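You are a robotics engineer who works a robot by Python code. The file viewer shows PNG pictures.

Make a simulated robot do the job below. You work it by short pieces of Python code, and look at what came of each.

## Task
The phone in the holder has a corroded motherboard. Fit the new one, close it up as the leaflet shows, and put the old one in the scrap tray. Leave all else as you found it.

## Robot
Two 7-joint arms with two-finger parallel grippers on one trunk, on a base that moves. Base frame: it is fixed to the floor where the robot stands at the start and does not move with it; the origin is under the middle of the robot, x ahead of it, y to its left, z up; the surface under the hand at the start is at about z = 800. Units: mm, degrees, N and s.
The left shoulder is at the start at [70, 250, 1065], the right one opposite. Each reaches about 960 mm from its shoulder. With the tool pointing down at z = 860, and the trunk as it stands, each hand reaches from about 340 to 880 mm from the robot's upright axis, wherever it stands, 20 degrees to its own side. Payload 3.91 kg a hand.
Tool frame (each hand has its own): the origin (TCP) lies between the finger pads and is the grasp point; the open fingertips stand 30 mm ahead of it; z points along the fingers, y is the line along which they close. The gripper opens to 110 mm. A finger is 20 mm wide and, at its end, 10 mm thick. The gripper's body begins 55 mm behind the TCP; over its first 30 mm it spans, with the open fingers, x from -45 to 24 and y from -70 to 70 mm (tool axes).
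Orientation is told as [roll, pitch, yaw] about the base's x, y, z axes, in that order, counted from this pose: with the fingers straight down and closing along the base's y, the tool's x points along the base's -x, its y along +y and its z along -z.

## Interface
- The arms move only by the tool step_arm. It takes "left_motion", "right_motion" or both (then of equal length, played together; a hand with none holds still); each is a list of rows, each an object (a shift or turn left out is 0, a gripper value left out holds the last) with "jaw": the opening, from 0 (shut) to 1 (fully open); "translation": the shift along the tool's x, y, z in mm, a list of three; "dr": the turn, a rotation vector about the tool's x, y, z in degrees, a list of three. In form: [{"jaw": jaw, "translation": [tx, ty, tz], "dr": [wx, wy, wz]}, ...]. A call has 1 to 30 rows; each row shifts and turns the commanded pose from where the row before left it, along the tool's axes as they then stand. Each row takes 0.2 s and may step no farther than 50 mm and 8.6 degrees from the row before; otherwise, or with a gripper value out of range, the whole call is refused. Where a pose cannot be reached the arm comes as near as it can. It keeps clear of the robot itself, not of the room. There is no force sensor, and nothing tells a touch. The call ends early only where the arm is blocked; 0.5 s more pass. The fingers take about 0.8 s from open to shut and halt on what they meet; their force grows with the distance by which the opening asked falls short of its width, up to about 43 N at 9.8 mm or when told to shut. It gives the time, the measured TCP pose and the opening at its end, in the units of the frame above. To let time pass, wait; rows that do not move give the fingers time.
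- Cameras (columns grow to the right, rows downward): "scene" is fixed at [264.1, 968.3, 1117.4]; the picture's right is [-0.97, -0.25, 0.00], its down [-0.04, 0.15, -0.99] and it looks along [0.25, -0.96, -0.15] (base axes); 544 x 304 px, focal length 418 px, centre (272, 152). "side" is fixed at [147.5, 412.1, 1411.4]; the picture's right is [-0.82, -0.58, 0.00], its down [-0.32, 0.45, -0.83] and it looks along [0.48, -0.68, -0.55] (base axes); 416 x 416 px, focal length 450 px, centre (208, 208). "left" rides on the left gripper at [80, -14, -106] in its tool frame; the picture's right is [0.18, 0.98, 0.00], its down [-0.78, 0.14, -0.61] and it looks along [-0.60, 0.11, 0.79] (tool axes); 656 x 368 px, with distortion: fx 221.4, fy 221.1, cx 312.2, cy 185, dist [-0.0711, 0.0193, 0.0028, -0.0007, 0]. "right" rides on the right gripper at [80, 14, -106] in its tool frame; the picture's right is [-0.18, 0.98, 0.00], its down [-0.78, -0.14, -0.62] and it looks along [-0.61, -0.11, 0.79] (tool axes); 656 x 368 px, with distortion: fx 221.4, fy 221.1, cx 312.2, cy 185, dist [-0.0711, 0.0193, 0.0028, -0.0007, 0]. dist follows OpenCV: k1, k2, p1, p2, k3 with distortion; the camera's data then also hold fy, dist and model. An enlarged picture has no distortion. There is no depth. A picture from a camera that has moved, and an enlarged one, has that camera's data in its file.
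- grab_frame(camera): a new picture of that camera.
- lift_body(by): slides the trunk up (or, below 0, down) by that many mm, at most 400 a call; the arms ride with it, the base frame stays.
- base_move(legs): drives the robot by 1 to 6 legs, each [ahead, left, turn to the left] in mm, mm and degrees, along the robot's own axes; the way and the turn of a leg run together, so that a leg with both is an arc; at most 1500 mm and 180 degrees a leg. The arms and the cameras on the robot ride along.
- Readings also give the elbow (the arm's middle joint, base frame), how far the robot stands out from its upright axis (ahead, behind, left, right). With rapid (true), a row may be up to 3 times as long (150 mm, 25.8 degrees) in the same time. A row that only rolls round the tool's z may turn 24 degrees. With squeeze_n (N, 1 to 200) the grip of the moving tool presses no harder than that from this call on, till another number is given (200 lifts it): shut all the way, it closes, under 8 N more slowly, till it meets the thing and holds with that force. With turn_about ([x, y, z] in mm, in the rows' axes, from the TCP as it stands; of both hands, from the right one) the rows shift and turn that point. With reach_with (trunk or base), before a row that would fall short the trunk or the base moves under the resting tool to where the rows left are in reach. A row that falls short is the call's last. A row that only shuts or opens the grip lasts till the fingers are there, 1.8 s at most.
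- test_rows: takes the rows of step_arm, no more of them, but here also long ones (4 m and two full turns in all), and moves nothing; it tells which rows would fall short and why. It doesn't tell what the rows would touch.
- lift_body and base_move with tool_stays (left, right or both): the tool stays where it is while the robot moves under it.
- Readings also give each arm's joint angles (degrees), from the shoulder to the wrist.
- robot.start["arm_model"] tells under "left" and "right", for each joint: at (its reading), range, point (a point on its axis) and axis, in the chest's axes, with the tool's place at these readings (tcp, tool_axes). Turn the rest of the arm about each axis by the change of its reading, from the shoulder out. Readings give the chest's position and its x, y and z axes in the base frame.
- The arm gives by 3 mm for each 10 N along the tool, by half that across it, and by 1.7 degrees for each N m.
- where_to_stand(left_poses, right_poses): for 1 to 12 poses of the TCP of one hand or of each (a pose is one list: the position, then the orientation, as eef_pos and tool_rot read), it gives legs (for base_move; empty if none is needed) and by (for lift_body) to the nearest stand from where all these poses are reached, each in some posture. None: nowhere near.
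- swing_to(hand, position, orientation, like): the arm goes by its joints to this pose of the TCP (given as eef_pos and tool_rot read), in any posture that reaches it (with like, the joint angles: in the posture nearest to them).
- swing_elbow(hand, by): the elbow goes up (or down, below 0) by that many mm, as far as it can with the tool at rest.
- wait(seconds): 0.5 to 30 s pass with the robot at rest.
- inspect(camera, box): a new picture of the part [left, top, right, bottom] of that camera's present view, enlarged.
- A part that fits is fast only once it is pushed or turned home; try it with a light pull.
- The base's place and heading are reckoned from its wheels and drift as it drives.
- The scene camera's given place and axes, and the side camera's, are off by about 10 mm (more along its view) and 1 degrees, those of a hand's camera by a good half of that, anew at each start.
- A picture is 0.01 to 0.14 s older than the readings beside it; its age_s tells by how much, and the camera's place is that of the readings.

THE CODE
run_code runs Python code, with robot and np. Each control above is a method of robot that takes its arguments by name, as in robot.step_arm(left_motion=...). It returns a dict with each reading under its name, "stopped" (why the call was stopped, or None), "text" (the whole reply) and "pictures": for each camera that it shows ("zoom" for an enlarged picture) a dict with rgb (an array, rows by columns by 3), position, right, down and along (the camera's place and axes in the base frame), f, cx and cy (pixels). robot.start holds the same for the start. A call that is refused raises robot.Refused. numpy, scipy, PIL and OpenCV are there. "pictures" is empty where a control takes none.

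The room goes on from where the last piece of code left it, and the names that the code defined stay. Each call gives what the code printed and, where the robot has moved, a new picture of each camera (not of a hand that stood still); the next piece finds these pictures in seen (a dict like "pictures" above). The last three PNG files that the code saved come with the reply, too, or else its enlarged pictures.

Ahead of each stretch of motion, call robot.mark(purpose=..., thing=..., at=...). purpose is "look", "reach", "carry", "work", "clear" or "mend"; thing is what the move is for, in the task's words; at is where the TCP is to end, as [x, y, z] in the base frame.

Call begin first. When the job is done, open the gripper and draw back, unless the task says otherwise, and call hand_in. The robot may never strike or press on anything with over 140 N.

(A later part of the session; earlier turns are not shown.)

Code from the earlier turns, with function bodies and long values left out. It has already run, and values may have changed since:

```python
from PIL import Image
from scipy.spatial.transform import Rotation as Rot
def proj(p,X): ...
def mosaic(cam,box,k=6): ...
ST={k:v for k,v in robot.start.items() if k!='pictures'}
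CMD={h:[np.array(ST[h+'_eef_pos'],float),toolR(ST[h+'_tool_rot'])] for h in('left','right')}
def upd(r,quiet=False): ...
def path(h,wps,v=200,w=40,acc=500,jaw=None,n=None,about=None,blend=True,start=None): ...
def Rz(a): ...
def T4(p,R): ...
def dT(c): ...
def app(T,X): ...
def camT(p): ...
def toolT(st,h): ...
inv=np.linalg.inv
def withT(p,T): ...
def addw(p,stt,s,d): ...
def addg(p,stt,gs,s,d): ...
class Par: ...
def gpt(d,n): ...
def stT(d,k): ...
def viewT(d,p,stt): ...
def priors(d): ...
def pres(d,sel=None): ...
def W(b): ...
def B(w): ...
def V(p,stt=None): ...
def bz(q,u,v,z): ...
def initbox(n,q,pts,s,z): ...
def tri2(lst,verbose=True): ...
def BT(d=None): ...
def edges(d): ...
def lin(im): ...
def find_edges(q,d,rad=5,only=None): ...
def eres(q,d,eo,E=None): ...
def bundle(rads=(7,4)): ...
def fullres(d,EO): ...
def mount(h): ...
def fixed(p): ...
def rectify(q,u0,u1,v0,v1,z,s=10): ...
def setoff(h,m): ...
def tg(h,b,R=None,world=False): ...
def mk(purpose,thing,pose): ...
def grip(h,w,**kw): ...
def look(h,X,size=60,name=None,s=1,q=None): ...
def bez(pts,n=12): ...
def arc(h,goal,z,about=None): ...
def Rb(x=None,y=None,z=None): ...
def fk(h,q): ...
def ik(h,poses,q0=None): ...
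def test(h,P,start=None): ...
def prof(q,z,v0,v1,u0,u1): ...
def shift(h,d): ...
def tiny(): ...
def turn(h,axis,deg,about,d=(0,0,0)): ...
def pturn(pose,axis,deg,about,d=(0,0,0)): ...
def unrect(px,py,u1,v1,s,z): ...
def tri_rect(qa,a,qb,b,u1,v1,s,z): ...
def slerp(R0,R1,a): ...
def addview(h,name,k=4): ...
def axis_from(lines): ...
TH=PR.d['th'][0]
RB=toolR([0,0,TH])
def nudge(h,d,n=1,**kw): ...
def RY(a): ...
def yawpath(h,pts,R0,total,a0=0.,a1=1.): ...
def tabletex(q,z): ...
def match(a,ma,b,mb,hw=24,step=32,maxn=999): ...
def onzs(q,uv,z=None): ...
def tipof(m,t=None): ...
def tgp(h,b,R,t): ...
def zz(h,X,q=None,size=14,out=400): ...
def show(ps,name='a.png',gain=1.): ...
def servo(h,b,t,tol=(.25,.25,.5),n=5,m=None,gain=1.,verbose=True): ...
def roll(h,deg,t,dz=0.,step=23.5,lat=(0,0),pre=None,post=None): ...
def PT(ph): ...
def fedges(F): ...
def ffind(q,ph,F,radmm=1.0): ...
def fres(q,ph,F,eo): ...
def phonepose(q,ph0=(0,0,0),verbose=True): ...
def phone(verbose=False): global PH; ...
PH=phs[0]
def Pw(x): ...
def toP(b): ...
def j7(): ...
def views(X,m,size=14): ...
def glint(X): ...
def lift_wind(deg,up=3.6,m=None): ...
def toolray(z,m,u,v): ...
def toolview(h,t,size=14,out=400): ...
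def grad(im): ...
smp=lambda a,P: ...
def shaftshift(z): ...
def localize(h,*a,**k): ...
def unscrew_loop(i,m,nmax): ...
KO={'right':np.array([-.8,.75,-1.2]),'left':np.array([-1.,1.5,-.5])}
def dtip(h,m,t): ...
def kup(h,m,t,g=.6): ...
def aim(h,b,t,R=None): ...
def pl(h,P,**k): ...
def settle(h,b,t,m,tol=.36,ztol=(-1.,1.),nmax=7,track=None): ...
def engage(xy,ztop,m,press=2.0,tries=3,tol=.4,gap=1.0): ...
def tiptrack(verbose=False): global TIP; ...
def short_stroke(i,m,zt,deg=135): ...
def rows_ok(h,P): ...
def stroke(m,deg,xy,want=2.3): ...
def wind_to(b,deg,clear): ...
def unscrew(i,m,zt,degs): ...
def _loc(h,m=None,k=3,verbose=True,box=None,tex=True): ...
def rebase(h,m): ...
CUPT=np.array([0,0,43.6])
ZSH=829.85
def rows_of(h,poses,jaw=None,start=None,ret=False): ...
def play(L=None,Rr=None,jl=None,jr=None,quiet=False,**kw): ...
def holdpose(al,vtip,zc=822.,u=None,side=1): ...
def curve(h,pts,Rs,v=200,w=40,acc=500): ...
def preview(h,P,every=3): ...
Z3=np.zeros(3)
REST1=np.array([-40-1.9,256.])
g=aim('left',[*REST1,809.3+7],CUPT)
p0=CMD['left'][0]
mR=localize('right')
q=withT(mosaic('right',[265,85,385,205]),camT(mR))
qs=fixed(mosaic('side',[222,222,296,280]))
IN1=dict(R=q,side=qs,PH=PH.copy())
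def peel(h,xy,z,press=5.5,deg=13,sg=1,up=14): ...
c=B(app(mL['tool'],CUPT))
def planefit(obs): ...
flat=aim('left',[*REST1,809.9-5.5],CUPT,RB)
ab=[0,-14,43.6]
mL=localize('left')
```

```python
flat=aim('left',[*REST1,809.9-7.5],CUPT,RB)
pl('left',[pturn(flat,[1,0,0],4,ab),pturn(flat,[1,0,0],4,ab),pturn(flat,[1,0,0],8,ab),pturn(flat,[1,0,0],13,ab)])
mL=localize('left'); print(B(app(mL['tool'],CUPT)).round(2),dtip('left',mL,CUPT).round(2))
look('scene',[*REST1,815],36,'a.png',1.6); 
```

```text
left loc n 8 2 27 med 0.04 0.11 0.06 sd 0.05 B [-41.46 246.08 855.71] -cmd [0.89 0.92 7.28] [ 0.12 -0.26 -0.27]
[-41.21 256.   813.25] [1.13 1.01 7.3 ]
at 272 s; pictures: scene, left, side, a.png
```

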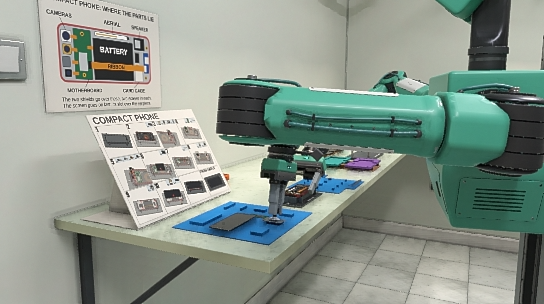

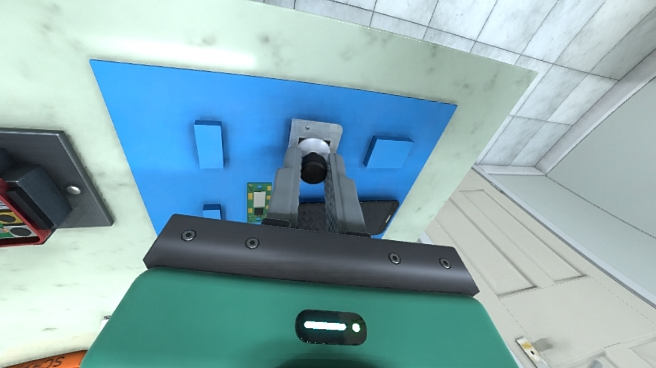

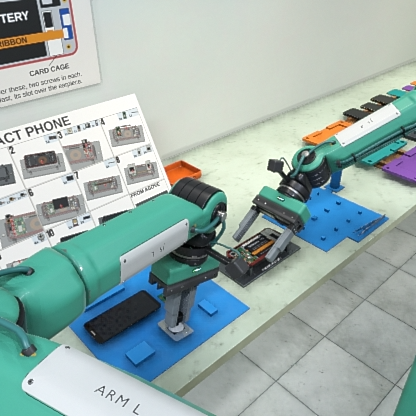

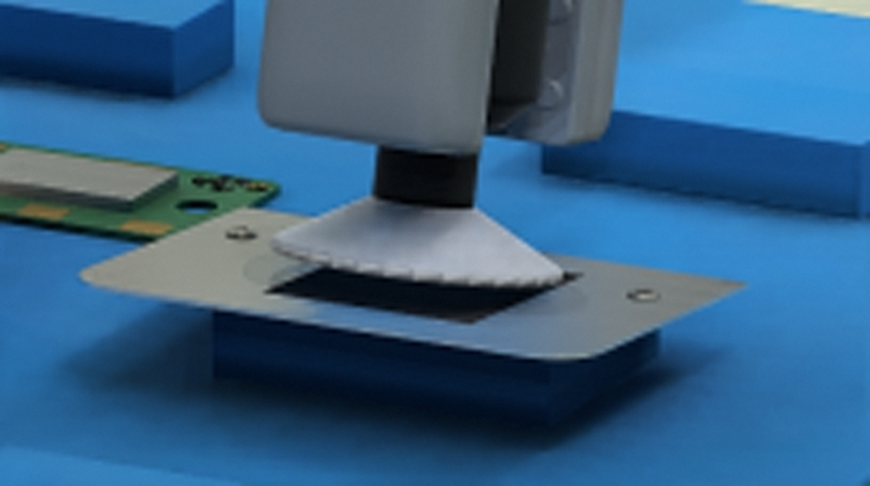

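```python
pl('left',path('left',[shift('left',[0,0,-4])],v=3))
mL=localize('left'); print(B(app(mL['tool'],CUPT)).round(2),dtip('left',mL,CUPT).round(2))
look('scene',[*REST1,815],36,'a.png',1.6); 
```

```text
left loc n 8 2 28 med 0.03 0.12 0.05 sd 0.05 B [-41.76 245.68 854.53] -cmd [ 0.59  0.52 10.11] [ 0.12 -0.43 -0.15]
[-41.41 255.6  812.08] [ 0.93  0.6  10.13]
at 273 s; pictures: scene, side, a.png
```

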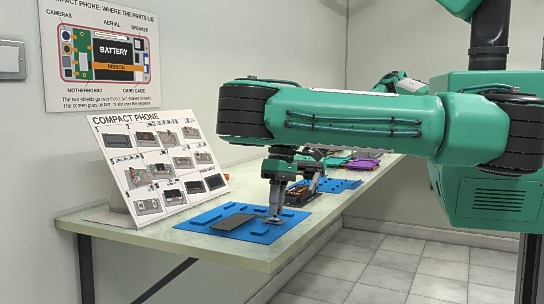

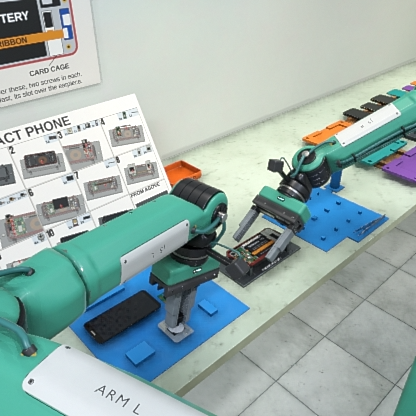

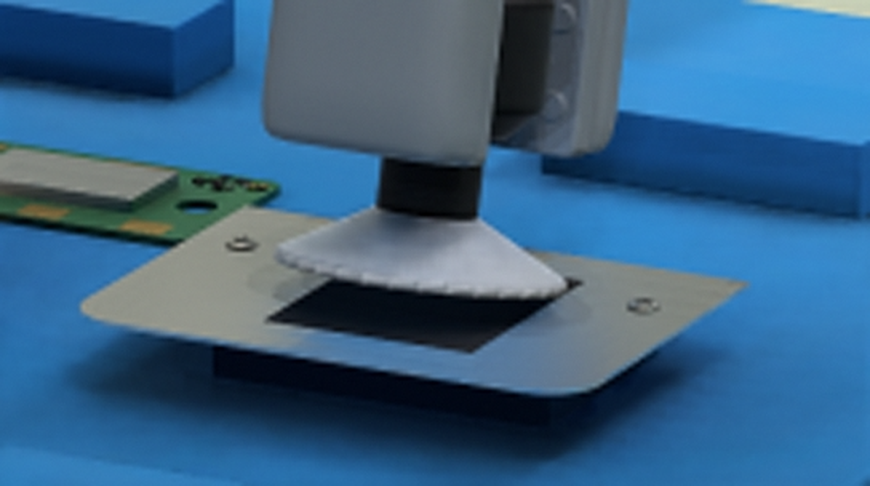

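```python
mk('clear','big shield',shift('left',[0,0,20]))
pl('left',path('left',[shift('left',[0,0,19])],v=20,acc=60))
look('scene',[*REST1,815],36,'a.png',1.6)
def triP(lst):
    X=tri2(lst,False); return app(inv(PT(IN1['PH'])),X).round(2)
def tr1(a,b):
    qa,qb=IN1['R'],IN1['side']
    return triP([(qa,*proj(qa,unrect(*a,31,70,13,827.5))),(qb,*proj(qb,unrect(b[0]-780,b[1],31,70,13,827.5)))])
for n,a,b in [('boss f',(420,119),(1237,95)),('boss n',(421,684),(1236,657)),('cam1 lens',(167,174),(977,157)),('cam1 nr',(243,248),(1047,233)),('cam2 lens',(169,349),(974,330)),('cam2 nr',(234,411),(1033,399)),('ear nr',(219,580),(997,574)),('cam3 lens',(172,665),(967,651)),('plug1',(350,207),(1113,208)),('can nr',(502,616),(1270,622)),('can fl',(368,375),(1140,377)),('chip spot',(422,300),(1184,304)),('board fr',(589,66),(1328,84)),('batt plug',(570,325),(1332,333)),('ribbon blk',(552,586),(1360,567)),('batt corner',(612,158),(1405,147))]: print(n,tr1(a,b))
```

```text
boss f [ 21.53  36.66 829.43]
boss n [-21.44  36.61 829.34]
cam1 lens [ 17.28  56.17 828.95]
cam1 nr [ 11.65  50.56 828.69]
cam2 lens [  4.03  56.21 828.78]
cam2 nr [ -0.84  51.4  828.44]
ear nr [-13.76  53.29 827.54]
cam3 lens [-20.2   56.3  828.31]
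plug1 [ 14.97  43.71 826.8 ]
can nr [-16.79  31.76 826.92]
can fl [  1.86  41.98 827.15]
chip spot [  7.72  38.16 826.71]
board fr [ 25.86  25.86 825.41]
batt plug [  5.69  26.69 826.61]
ribbon blk [-14.14  26.79 828.96]
batt corner [ 18.59  22.64 828.25]
at 275 s; pictures: scene, left, side, a.png
```

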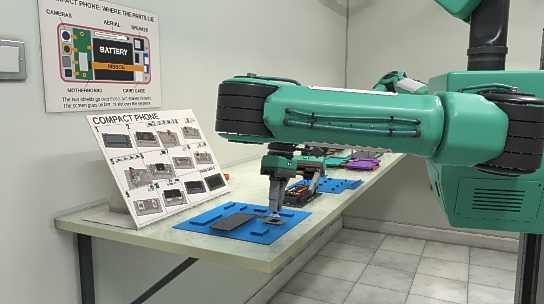

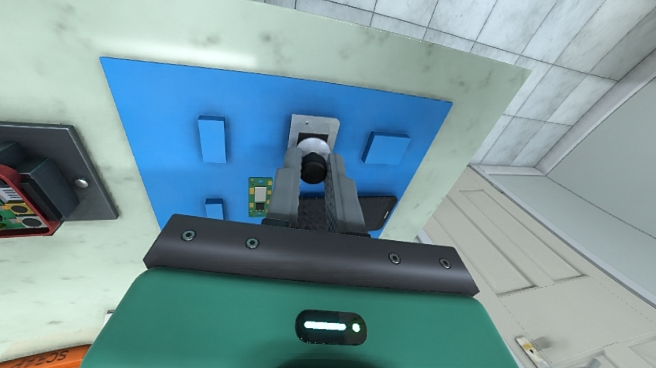

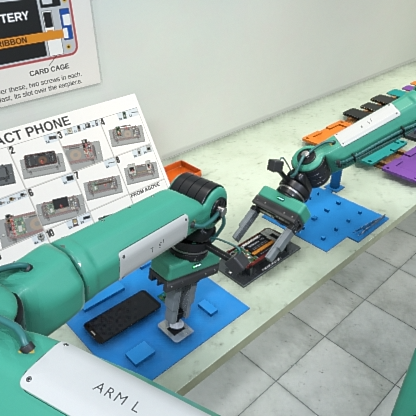

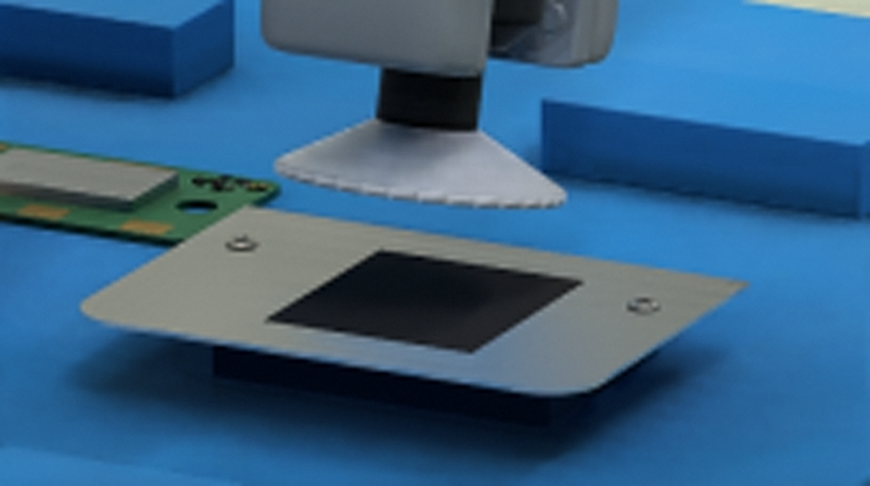

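```python
rebase('right',mR)
tcp,RH3,d3=holdpose(70,-32,zc=823.6,u=-.2)
Pr=curve('right',[W(tcp+[0,25,8]),W(tcp+[0,0,1.5])],[(1,RH3)],v=80,w=20)
SH2=np.array([-5.,-48.8]); sh=Pw([*SH2,830])[:2]
KO['left']=np.array([-.3,-.3,-.5]); RL270=RY(270)
g=aim('left',[*sh,ZSH+7],CUPT,RL270); p0,R0=CMD['left']
pts=[p0+[0,0,35],W([-10,70,900]),np.r_[g[0][:2],900],g[0]]
Pl=curve('left',pts,[(.1,RY(20)),(.3,RY(110)),(.5,RY(200)),(.68,RL270)],v=150,w=41,acc=600)
print(len(Pl)); test('left',Pl)
mk('reach','small shield',g)
play(L=Pl,Rr=Pr)
mL=localize('left'); kup('left',mL,CUPT,.8); print(B(app(mL['tool'],CUPT)).round(2)); mR=localize('right'); kup('right',mR,Z3,.8); print(tcp)
tiny()
```

```text
39
Traceback (most recent call last):
  File "code88", line 10, in <module>
    print(len(Pl)); test('left',Pl)
                    ~~~~^^^^^^^^^^^
  File "code25", line 26, in test
    r=robot.test_rows(**{h+'_motion':rows}); print(r['text'])
Refused: the rows must be a list of 1 to 30 entries
at 275 s; pictures: none, as the robot has not moved
```

```python
def test(h,P,start=None):
    st=int(np.ceil(len(P)/30)); Q=list(P[st-1::st]); Q=Q if (len(P)%st==0) else Q[:29]+[P[-1]]
    p0,R0=start or CMD[h]; rows=[]
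    for p,R in Q: rows.append({'translation':[float(a) for a in R0.T@(p-p0)],'dr':[float(a) for a in np.degrees(Rot.from_matrix(R0.T@R).as_rotvec())]}); p0,R0=p,R
    r=robot.test_rows(**{h+'_motion':rows}); print(r['text']); return 'every row' in r['text']
if test('left',Pl) and test('right',Pr):
    mk('reach','small shield',g)
    play(L=Pl,Rr=Pr)
    mL=localize('left'); kup('left',mL,CUPT,.8); print(B(app(mL['tool'],CUPT)).round(2)); mR=localize('right'); kup('right',mR,Z3,.8); print(tcp)
tiny()
```

```text
left hand would fall short: row 19, 20 (row 19: joint 2 at its end (1 is at the shoulder); short by 7.0 mm and 0.0 degrees; no clear posture reaches the last pose from here; it does with the base -71.0 mm ahead and -71.0 to the left; it does with the tool turned by [-3.0, -15.0, 0.0] degrees about the base axes; with reach_with the robot looks for a place from which the rows are in reach)
at 275 s; pictures: scene, side, t.png
```

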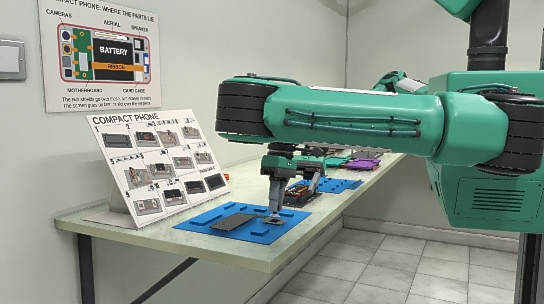

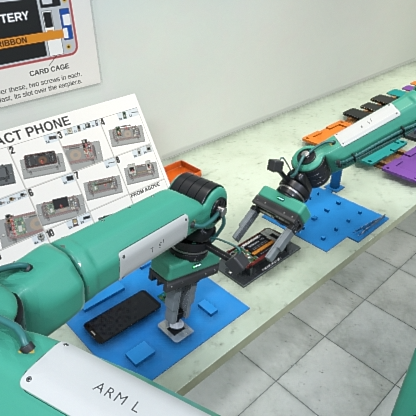

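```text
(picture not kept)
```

```python
mk('reach','small shield',g)
r=robot.base_move(legs=[[0,0,-8]],tool_stays='both'); upd(r); print(r['text'])
BO=np.eye(4)
_mos=mosaic
def mosaic(cam,box,k=6):
    m=_mos(cam,box,k)
    return withT(m,BO@camT(m)) if cam in('left','right') else m
mL=localize('left'); mR=localize('right')
for h,m in(('left',mL),('right',mR)):
    E=m['tool']@inv(toolT(ST,h)); print(h,(m['tool'][:3,3]-ST[h+'_eef_pos']).round(2),Rot.from_matrix(E[:3,:3]).as_rotvec(degrees=True).round(2))
tiny()
```

```text
time_s: 276.4
left_eef_pos: [500.7, -5.0, 862.8]
left_tool_rot: [13.4, 0.2, -11.5]
left_width: 18.3
left_joint angles: [95.4, 22.8, -97.8, 109.4, -88.9, 96.2, -97.5]
left_elbow: [496.1, 318.5, 1095.7]
right_eef_pos: [491.6, -259.9, 848.6]
right_tool_rot: [-0.7, 55.9, -102.5]
right_width: 80.5
right_joint angles: [-64.7, 124.4, 40.1, 112.6, -11.8, 30.5, -95.1]
right_elbow: [206.5, -607.6, 1148.6]
trunk travel left (down, up): [-496.0, 444.0]
robot x, y, heading: [-0.2, -3.2, -8.4]
stands out: [578.0, 290.0, 453.0, 661.0]
chest position: [4.3, -1.6, 1061.0]
chest axes: [[0.9901, -0.1404, -0.0038], [0.1404, 0.9901, 0.001], [0.0037, -0.0015, 1.0]]
left loc n 7 2 27 med 0.03 0.13 0.05 sd 0.05 B [-41.6  246.88 862.45] -cmd [ 0.75  1.69 -0.96] [0.37 0.22 0.12]
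right loc n 9 3 35 med 0.07 0.06 0.14 sd 0.07 B [  1.9   -3.24 847.61] -cmd [-0.07  2.24 -0.37] [ 0.18  0.1  -0.32]
left [-0.3   1.57 -0.47] [-0.02  0.02  0.19]
right [ 1.85  2.69 -0.99] [ 0.22 -0.08  0.37]
at 276 s; pictures: scene, side, t.png
```

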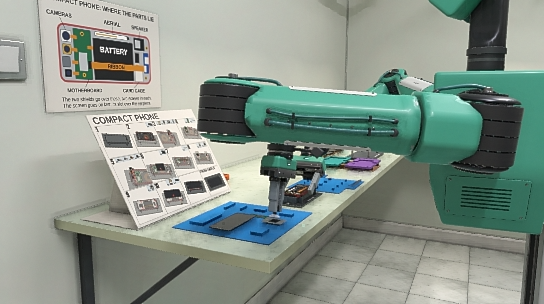

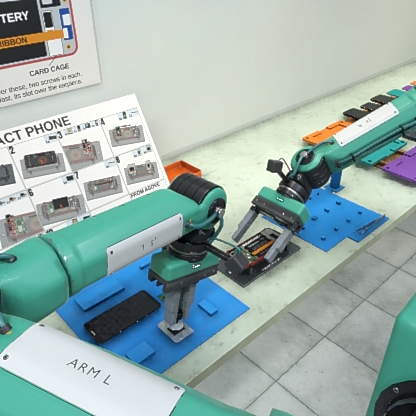

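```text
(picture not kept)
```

```python
BO=T4([0,0,0],Rz(.26))
rebase('left',mL); rebase('right',mR)
Pr=curve('right',[W(tcp+[0,25,8]),W(tcp+[0,0,1.5])],[(1,RH3)],v=80,w=20)
RL270=RY(260); g=aim('left',[*sh,ZSH+7],CUPT,RL270); p0,R0=CMD['left']
pts=[p0+[0,0,35],W([-10,70,900]),np.r_[g[0][:2],900],g[0]]
Pl=curve('left',pts,[(.1,RY(20)),(.3,RY(110)),(.5,RY(195)),(.68,RL270)],v=150,w=41,acc=600)
if test('left',Pl) and test('right',Pr):
    play(L=Pl,Rr=Pr)
    mL=localize('left'); kup('left',mL,CUPT,.8); print(B(app(mL['tool'],CUPT)).round(2),sh); mR=localize('right'); kup('right',mR,Z3,.8); print(tcp)
tiny()
```

```text
left hand would fall short: row 19 (row 19: the arm would meet the other arm; short by 12.0 mm and 0.0 degrees; the last pose is in reach with the trunk moved by -50.0 mm; with reach_with the robot looks for a place from which the rows are in reach)
at 276 s; pictures: scene, side, t.png
```

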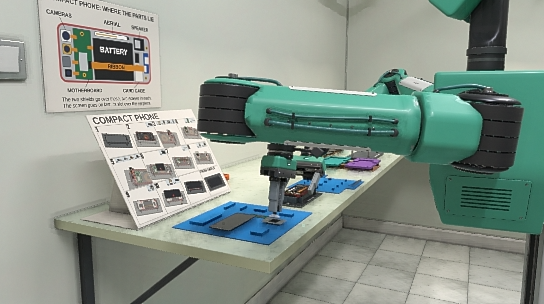

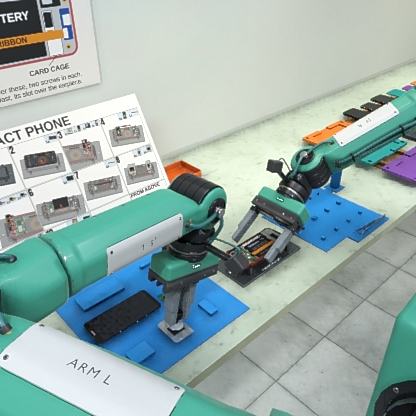

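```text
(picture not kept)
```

```python
if test('right',Pr):
    mk('reach','phone frame, to hold it down',Pr[-1])
    play(Rr=Pr)
    mR=localize('right'); kup('right',mR,Z3,.8); print(tcp)
    if test('left',Pl):
        mk('reach','small shield',g)
        play(L=Pl)
        mL=localize('left'); kup('left',mL,CUPT,.8); print(B(app(mL['tool'],CUPT)).round(2),sh)
tiny()
```

```text
every row is in reach
right t 277.7 pos [ 479.5 -314.7  846.6] rot [0.1, 69.8, -101.8] w 80.5 err [-0.6 -2.1  1.8] [-0.22  0.05 -0.42] q [-65.5, 117.8, 34.6, 107.7, 8.6, 43.3, -120.2]
right loc n 11 4 55 med 0.1 0.08 0.12 sd 0.07 B [  0.56 -59.91 845.45] -cmd [0.71 0.27 0.66] [-0.18  0.01 -0.03]
[ -0.2        -60.19077862 843.25753051]
every row is in reach
left t 285.9 pos [ 476.5 -301.3  880.3] rot [0.1, -0.2, -112.0] w 18.3 err [-1.4 -0.7 -0.2] [-0.19 -0.02 -0.55] q [99.0, -14.1, -99.0, 70.9, -78.1, 82.2, 159.6]
left loc n 4 2 115 med 0.04 0.05 0.08 sd 0.08 B [ -4.35 -46.9  880.22] -cmd [ 0.36  1.94 -0.27] [-0.16  0.09 -0.19]
[ -4.42 -47.03 836.62] [ -4.678981   -48.81650847]
at 286 s; pictures: scene, right, left, side, t.png
```

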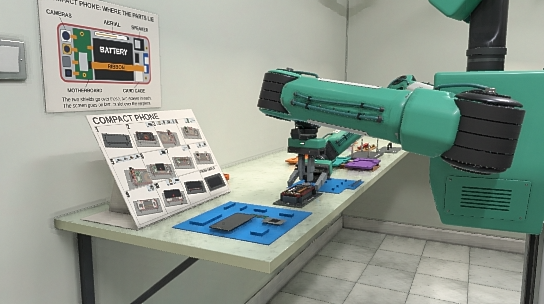

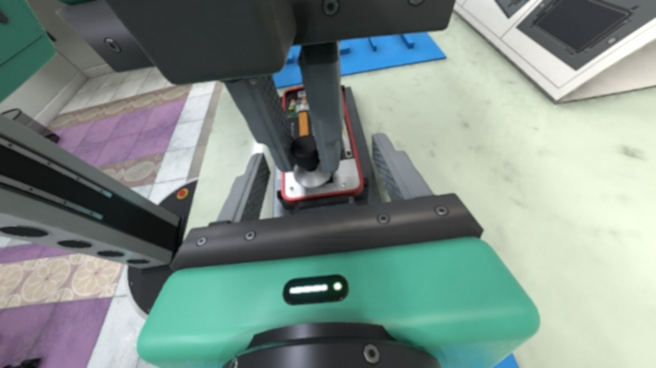

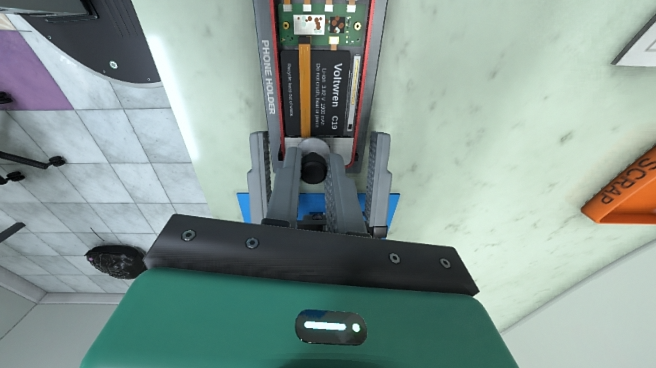

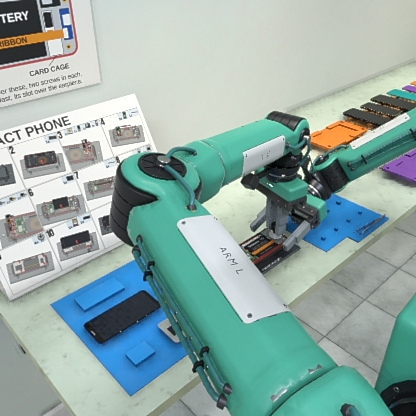

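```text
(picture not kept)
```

```python
q=withT(mosaic('left',[255,0,385,170]),camT(mL)); IN1['L']=q; IN1['PHL']=PH.copy()
Image.fromarray(np.clip(rectify(q,-31,31,-40,60,827,12)*1.3,0,255).astype(np.uint8)).save('b.png')
play(L=path('left',[aim('left',[*sh,ZSH+2.2],CUPT)],v=20),Rr=[aim('right',tcp+[0,0,.5],Z3)],quiet=True)
mL=localize('left'); kup('left',mL,CUPT,.6); print(B(app(mL['tool'],CUPT)).round(2),sh); mR=localize('right'); print(tcp)
look('right',[-5,-55,830],45,'a.png',1.4,q=mR);
```

```text
left loc n 3 2 110 med 0.05 0.05 0.07 sd 0.07 B [ -4.13 -48.72 875.25] -cmd [ 0.83  1.5  -0.63] [-0.13  0.09 -0.21]
[ -4.2  -48.82 831.65] [ -4.678981   -48.81650847]
right loc n 4 3 49 med 0.03 0.05 0.09 sd 0.09 B [ -0.02 -60.4  843.25] -cmd [ 0.74  0.01 -0.02] [-0.17 -0.01  0.01]
[ -0.2        -60.19077862 843.25753051]
at 287 s; pictures: scene, left, side, b.png, a.png
```

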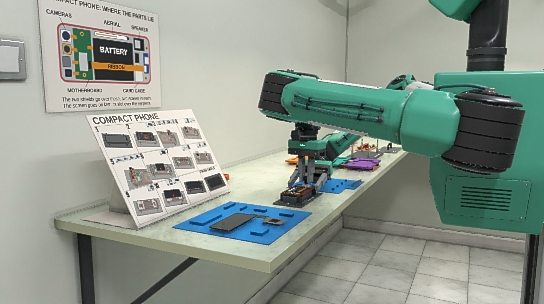

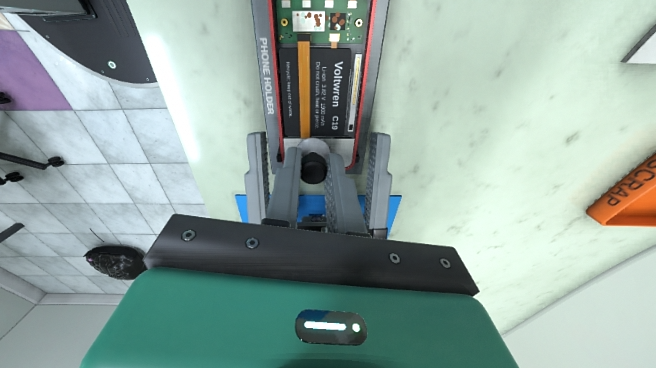

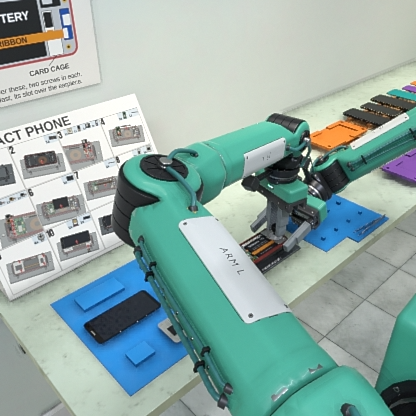

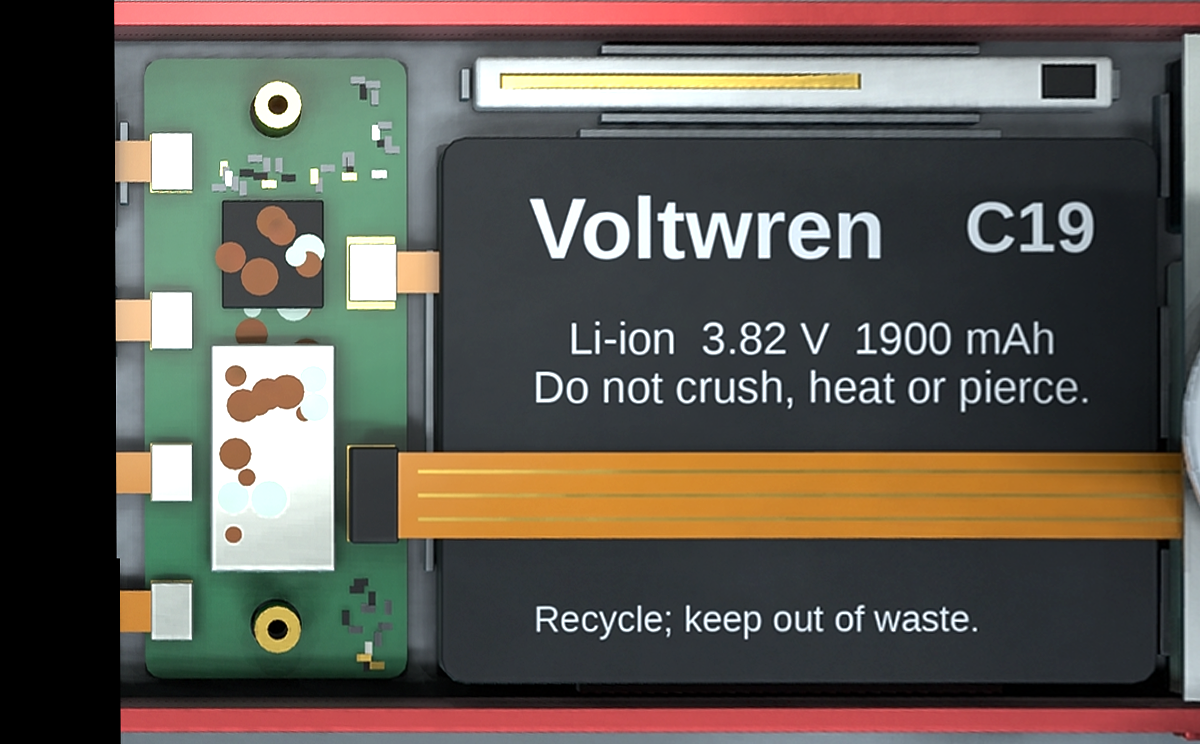

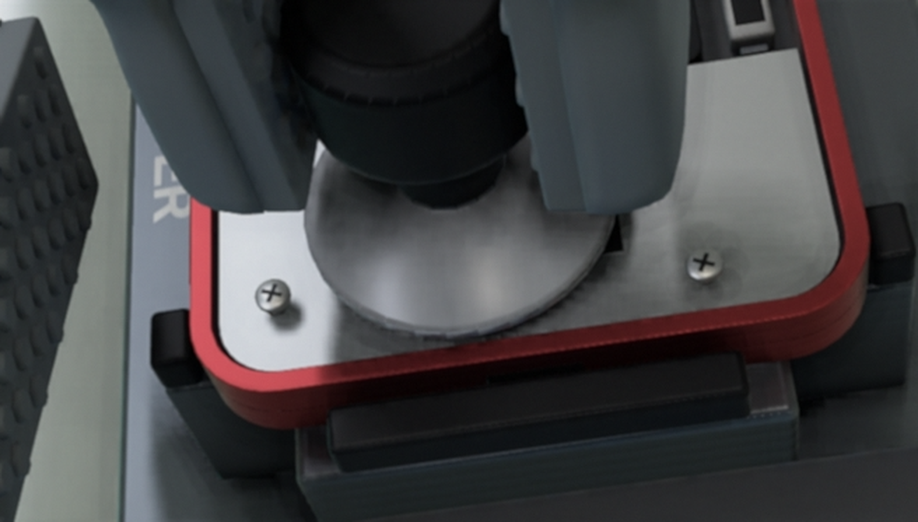

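```python
z=look('right',[-5,-55,830],45,None,q=mR)
print(toP(bz(z,452/1.4,340/1.4,831.65)).round(2),toP(bz(z,455/1.4,346/1.4,830.65)).round(2),toP(bz(z,306/1.4,215/1.4,831.9)).round(2))
Image.fromarray(rectify(z,-24,16,-68,-44,831.65,25)).save('a.png')
```

```text
[ -6.4  -63.78 831.62] [ -6.31 -63.81 830.62] [-18.63 -48.83 831.87]
at 287 s; pictures: a.png
```

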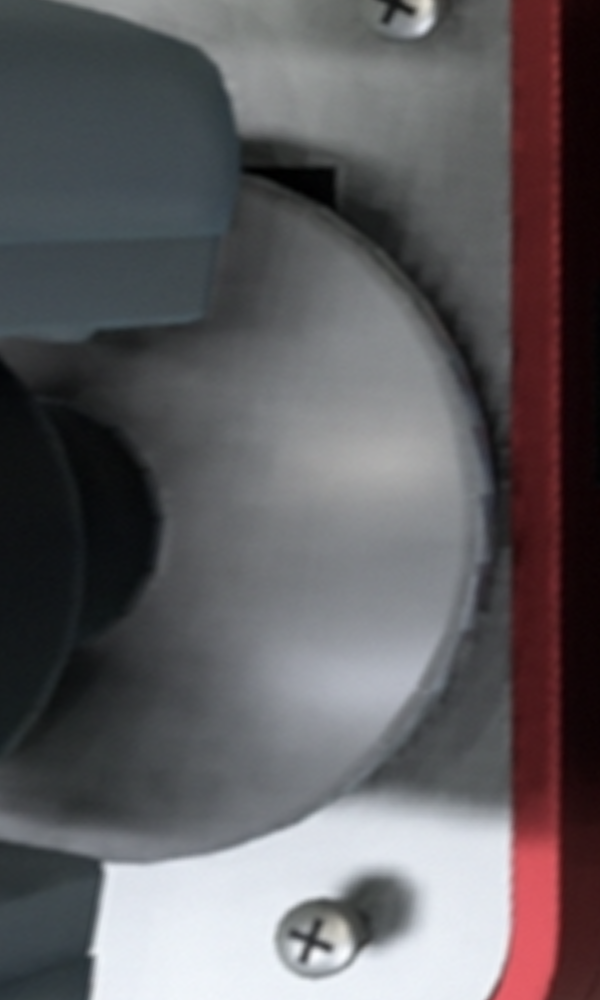

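```python
CUPT=np.array([-.8,0,43.6]); SH2=np.array([-5.,-48.8]); sh=Pw([*SH2,830])[:2]
mk('work','small shield',aim('left',[*sh,ZSH],CUPT))
pl('left',[aim('left',[*sh,ZSH+1.5],CUPT),aim('left',[*sh,ZSH-2.8],CUPT)])
mL=localize('left'); c=B(app(mL['tool'],CUPT)); print(c.round(2),toP(c).round(2)); SH2_IN=inv(PT(PH))@mL['tool']
if c[2]<ZSH+.35:
    grip('right',0,quiet=True); print(ST['right_width'])
look('right',[-5,-55,830],45,'a.png',1.2,q=mR); look('scene',[0,-45,832],40,'b.png',1.6);
```

```text
left loc n 4 2 112 med 0.07 0.05 0.07 sd 0.07 B [ -4.06 -47.86 873.65] -cmd [1.07 1.62 2.56] [-0.18 -0.03 -0.19]
[ -4.17 -48.79 830.05] [ -4.49 -48.77 830.05]
59.3
at 294 s; pictures: scene, right, side, a.png, b.png
```

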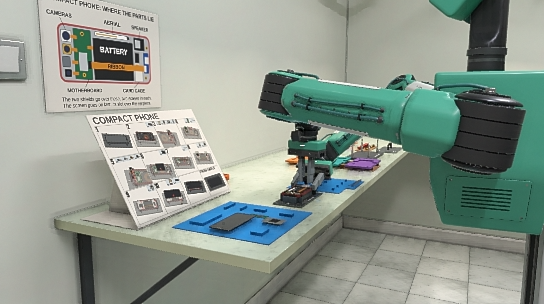

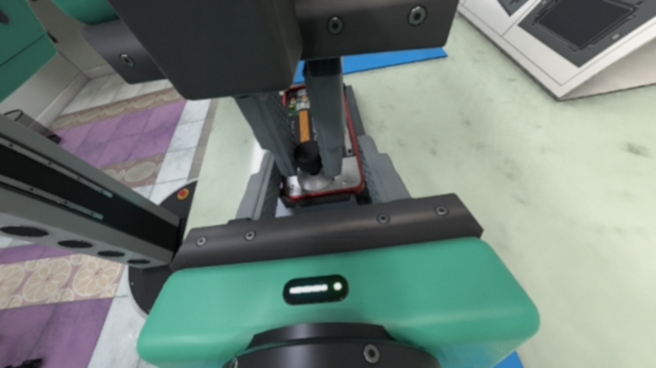

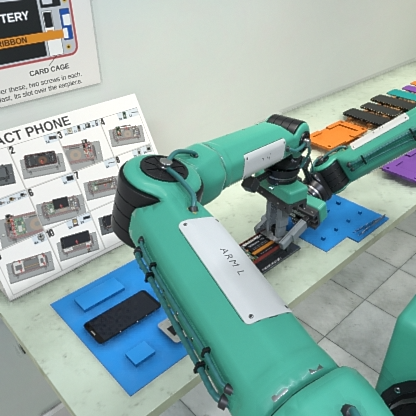

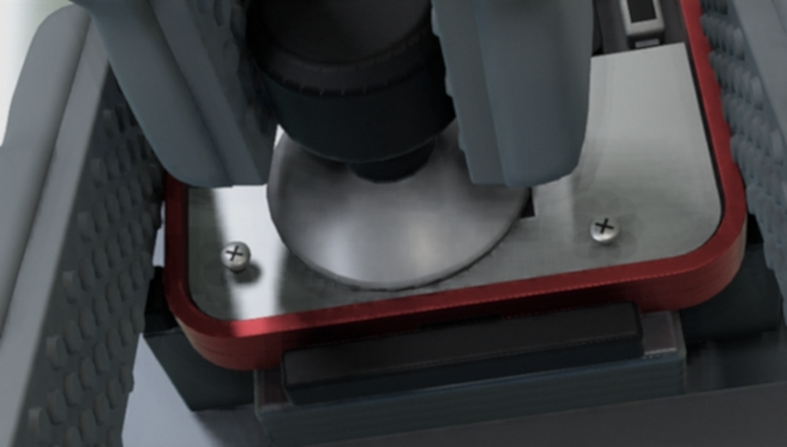

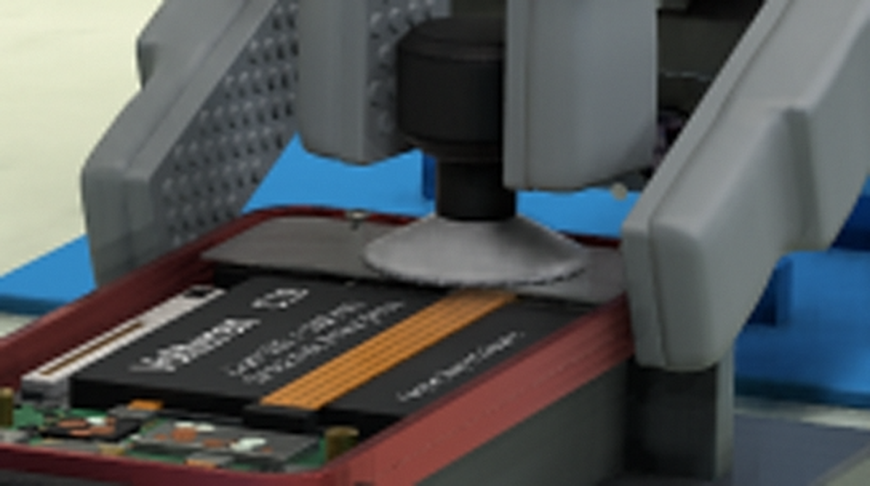

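```python
play(L=path('left',[aim('left',[*sh,ZSH+4.],CUPT)],v=8),Rr=path('right',[shift('right',[0,0,-3])],v=10),quiet=True)
mL=localize('left'); print(B(app(mL['tool'],CUPT)).round(2))
look('right',[-5,-55,830],45,'a.png',1.2,q=mR); look('scene',[0,-45,832],40,'b.png',1.6);
```

```text
left loc n 4 2 117 med 0.07 0.22 0.08 sd 0.08 B [ -3.76 -48.08 878.01] -cmd [1.37 1.4  0.12] [-0.17  0.1  -0.24]
[ -3.97 -49.   834.41]
at 305 s; pictures: scene, left, side, a.png, b.png
```

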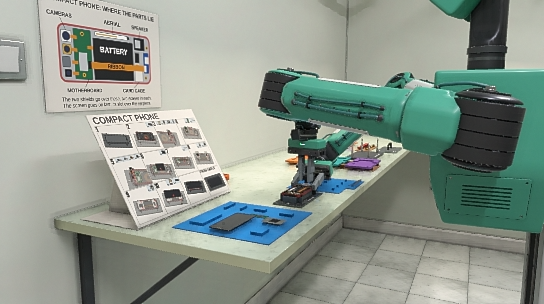

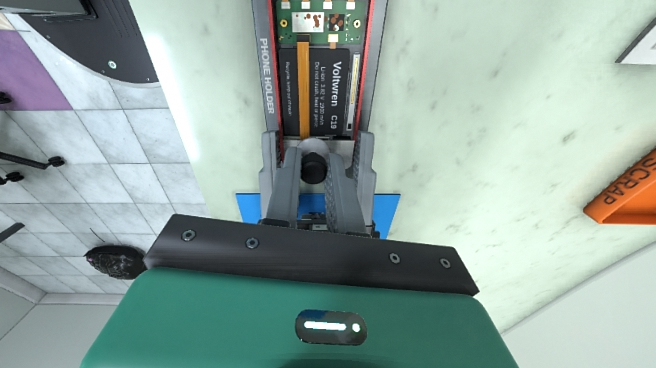

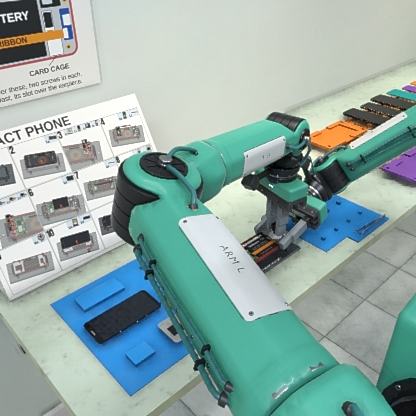

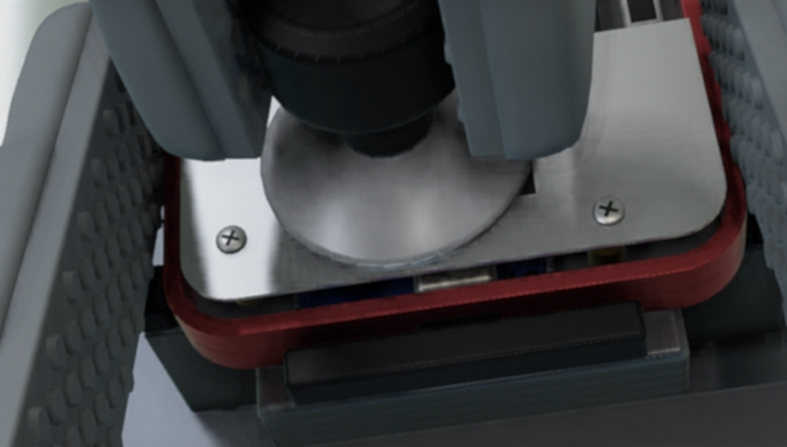

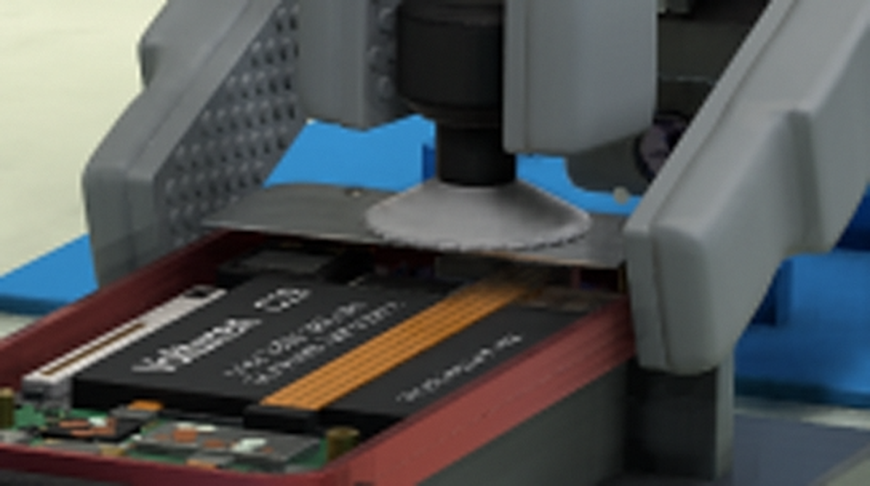

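```python
play(L=path('left',[shift('left',[0,0,6])],v=12),Rr=path('right',[shift('right',[0,0,2.5])],n=2,v=10)+[shift('right',[0,0,3.5])]*2,jr=[0,0,80,80],quiet=True)
REST2=np.array([-49.1,179.6]); KO['left']=np.array([1.,1.5,-.5])
g=aim('left',[*REST2,809.3+7],CUPT)
mk('carry','small shield',g)
p0=CMD['left'][0]
pl('left',curve('left',[p0+[0,0,10],np.r_[g[0][:2],895],g[0]],[(1,g[1])],v=130,acc=200))
phone(True); mL=localize('left'); kup('left',mL,CUPT,.8); print(B(app(mL['tool'],CUPT)).round(2))
mR=localize('right'); q=withT(mosaic('right',[265,85,385,205]),camT(mR)); qs=fixed(mosaic('side',[222,222,296,280]))
IN2=dict(R=q,side=qs,PH=PH.copy())
look('scene',[*REST2,815],36,'a.png',1.3)
Image.fromarray(np.clip(np.concatenate([rectify(q,-31,31,-70,-25,827.5,13),rectify(qs,-31,31,-70,-25,827.5,13)],1)*1.4,0,255).astype(np.uint8)).save('b.png')
```

```text
phone [ 0.33 -0.15  0.14] [('of', 22, np.float64(-0.09)), ('or', 30, np.float64(-0.01)), ('in', 27, np.float64(0.02)), ('il', 4, np.float64(0.1))]
left loc n 12 0 24 med 0.05 None 0.06 sd 0.04 B [-49.53 179.59 860.51] -cmd [0.47 0.68 0.15] [-0.15  0.14 -0.18]
[-49.78 178.68 816.91]
right loc n 10 4 54 med 0.09 0.08 0.11 sd 0.06 B [ -1.22 -60.04 843.33] -cmd [-0.46  0.39 -0.48] [ 0.16  0.09 -0.04]
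at 311 s; pictures: scene, right, left, side, a.png, b.png
```

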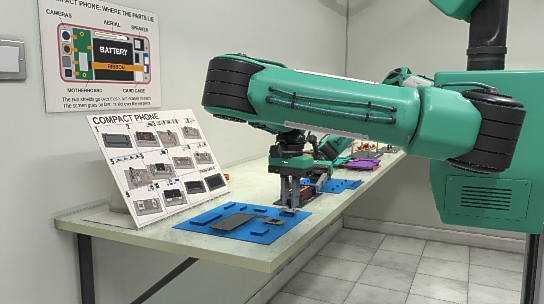

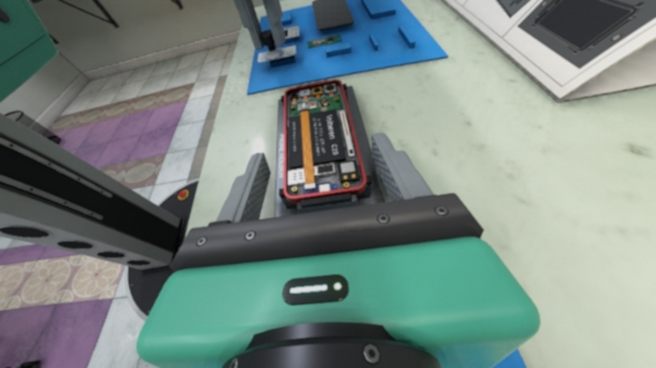

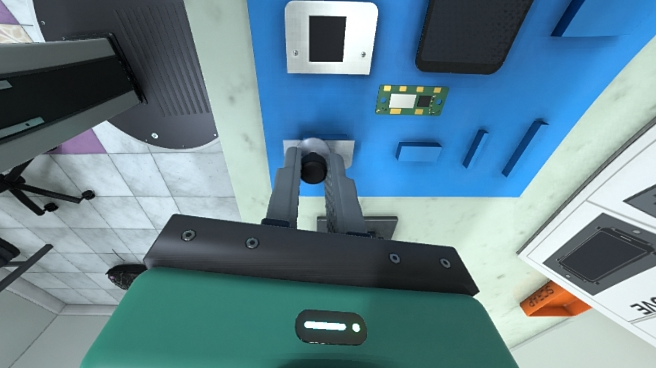

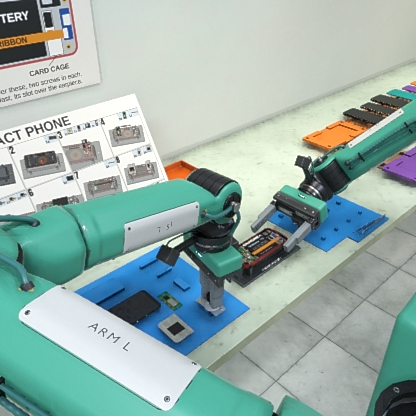

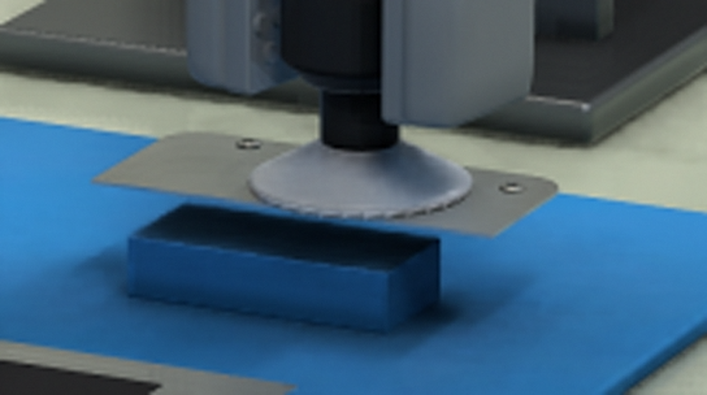

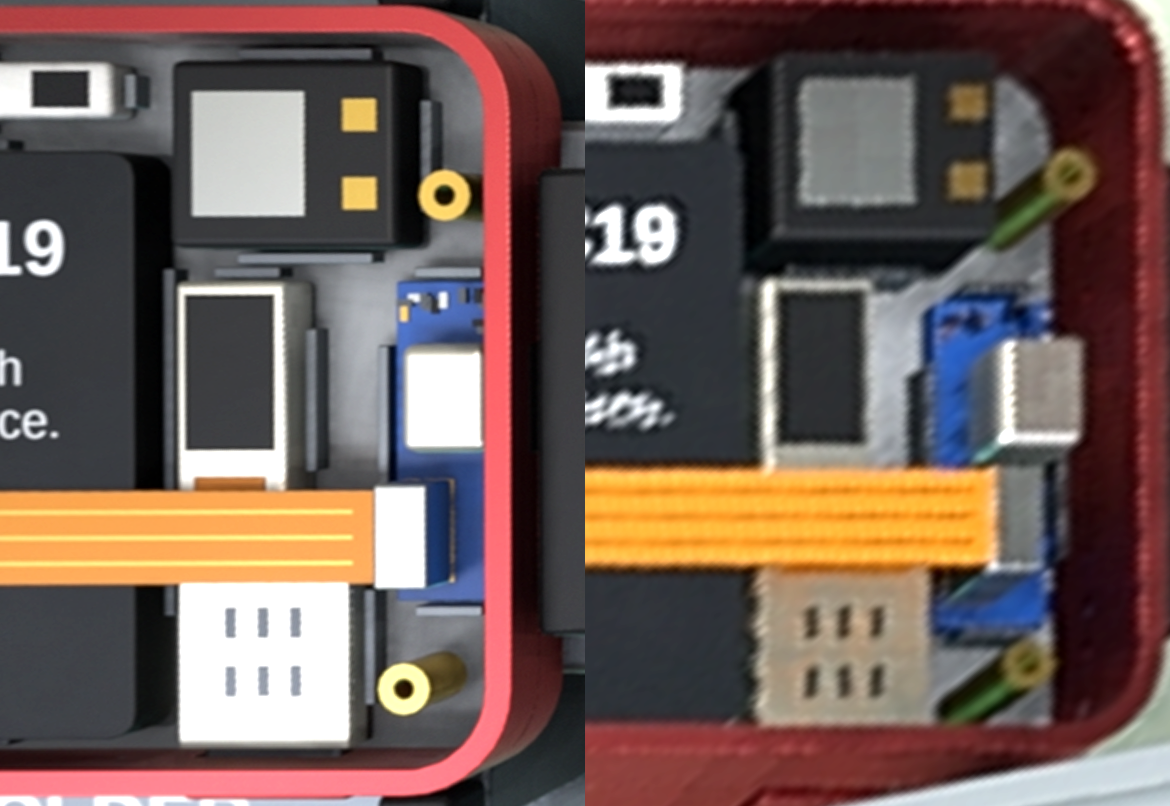

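```python
QNB=withT(mosaic('left',[280,0,470,175]),camT(mL))
Image.fromarray(rectify(QNB,-6,54,200,234,802.2,14).transpose(1,0,2)[::-1]).save('b.png')
def tilted(base,dirn,deg,t=None):
    "base: cup flat; tip the top toward the bench direction dirn, about the lip's edge there"
    dv=np.r_[dirn,0.]; ab=(CUPT if t is None else t)+base[1].T@Rz(TH)@dv*14
    return pturn(base,np.cross([0,0,1],dv),deg,ab),ab
def peel(h,xy,z,dirn,press=6.5,deg=14):
    base=aim(h,[*xy,z-press],CUPT); g,ab=tilted(base,dirn,deg)
    pl(h,path(h,[base],v=20)+path(h,[g],w=12,about=ab,start=base))
pl('left',path('left',[aim('left',[*REST2,809.9-1.],CUPT)],v=15))
mL=localize('left'); c=B(app(mL['tool'],CUPT)); print(c.round(2)); SH2_REST=c.copy()
mk('work','suction cup, peel off',CMD['left'])
peel('left',REST2,809.9,[1,0])
look('scene',[*REST2,815],36,'a.png',1.3);
```

```text
left loc n 11 0 25 med 0.04 None 0.06 sd 0.04 B [-49.27 180.7  853.66] -cmd [0.2  1.07 1.2 ] [-0.16  0.06 -0.2 ]
[-49.45 179.79 810.06]
at 314 s; pictures: scene, left, side, b.png, a.png
```

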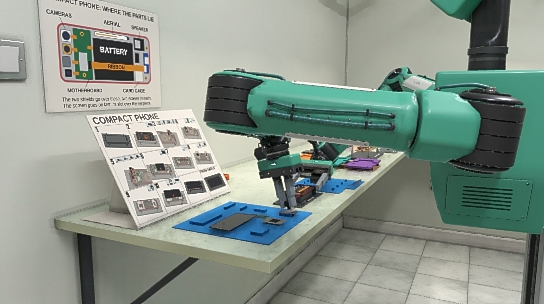

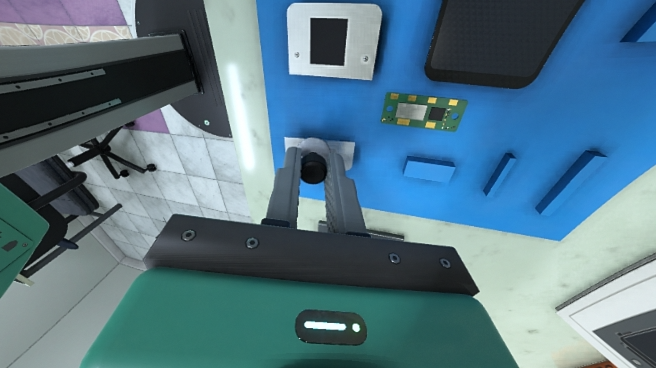

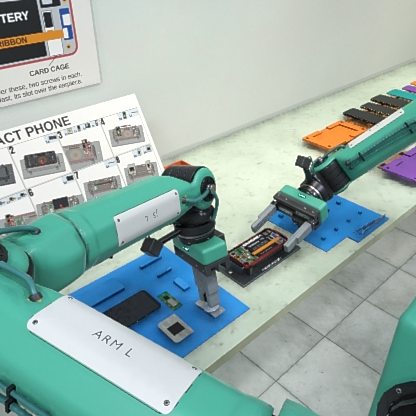

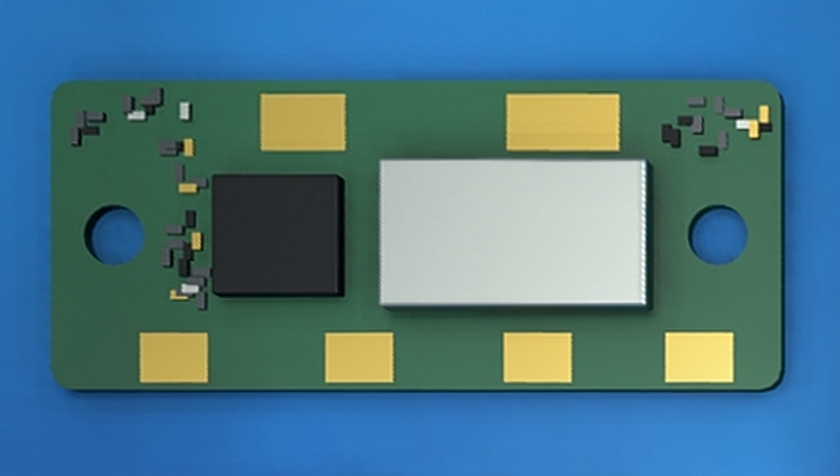

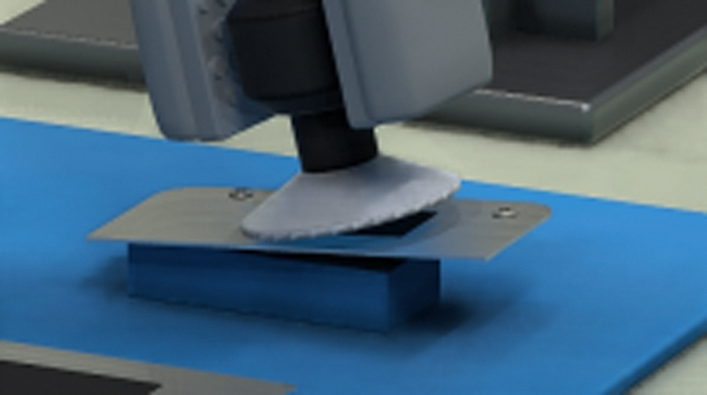

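```python
base=aim('left',[*REST2,809.9-9.5],CUPT,RL270); g1,ab=tilted(base,[1,0],9); g2,_=tilted(base,[1,0],15)
pl('left',path('left',[g1],w=8,v=10,about=ab)+[g1]+path('left',[g2],w=6,about=ab,start=g1))
look('scene',[*REST2,815],36,'a.png',1.3);
```

```text
at 317 s; pictures: scene, side, a.png
```

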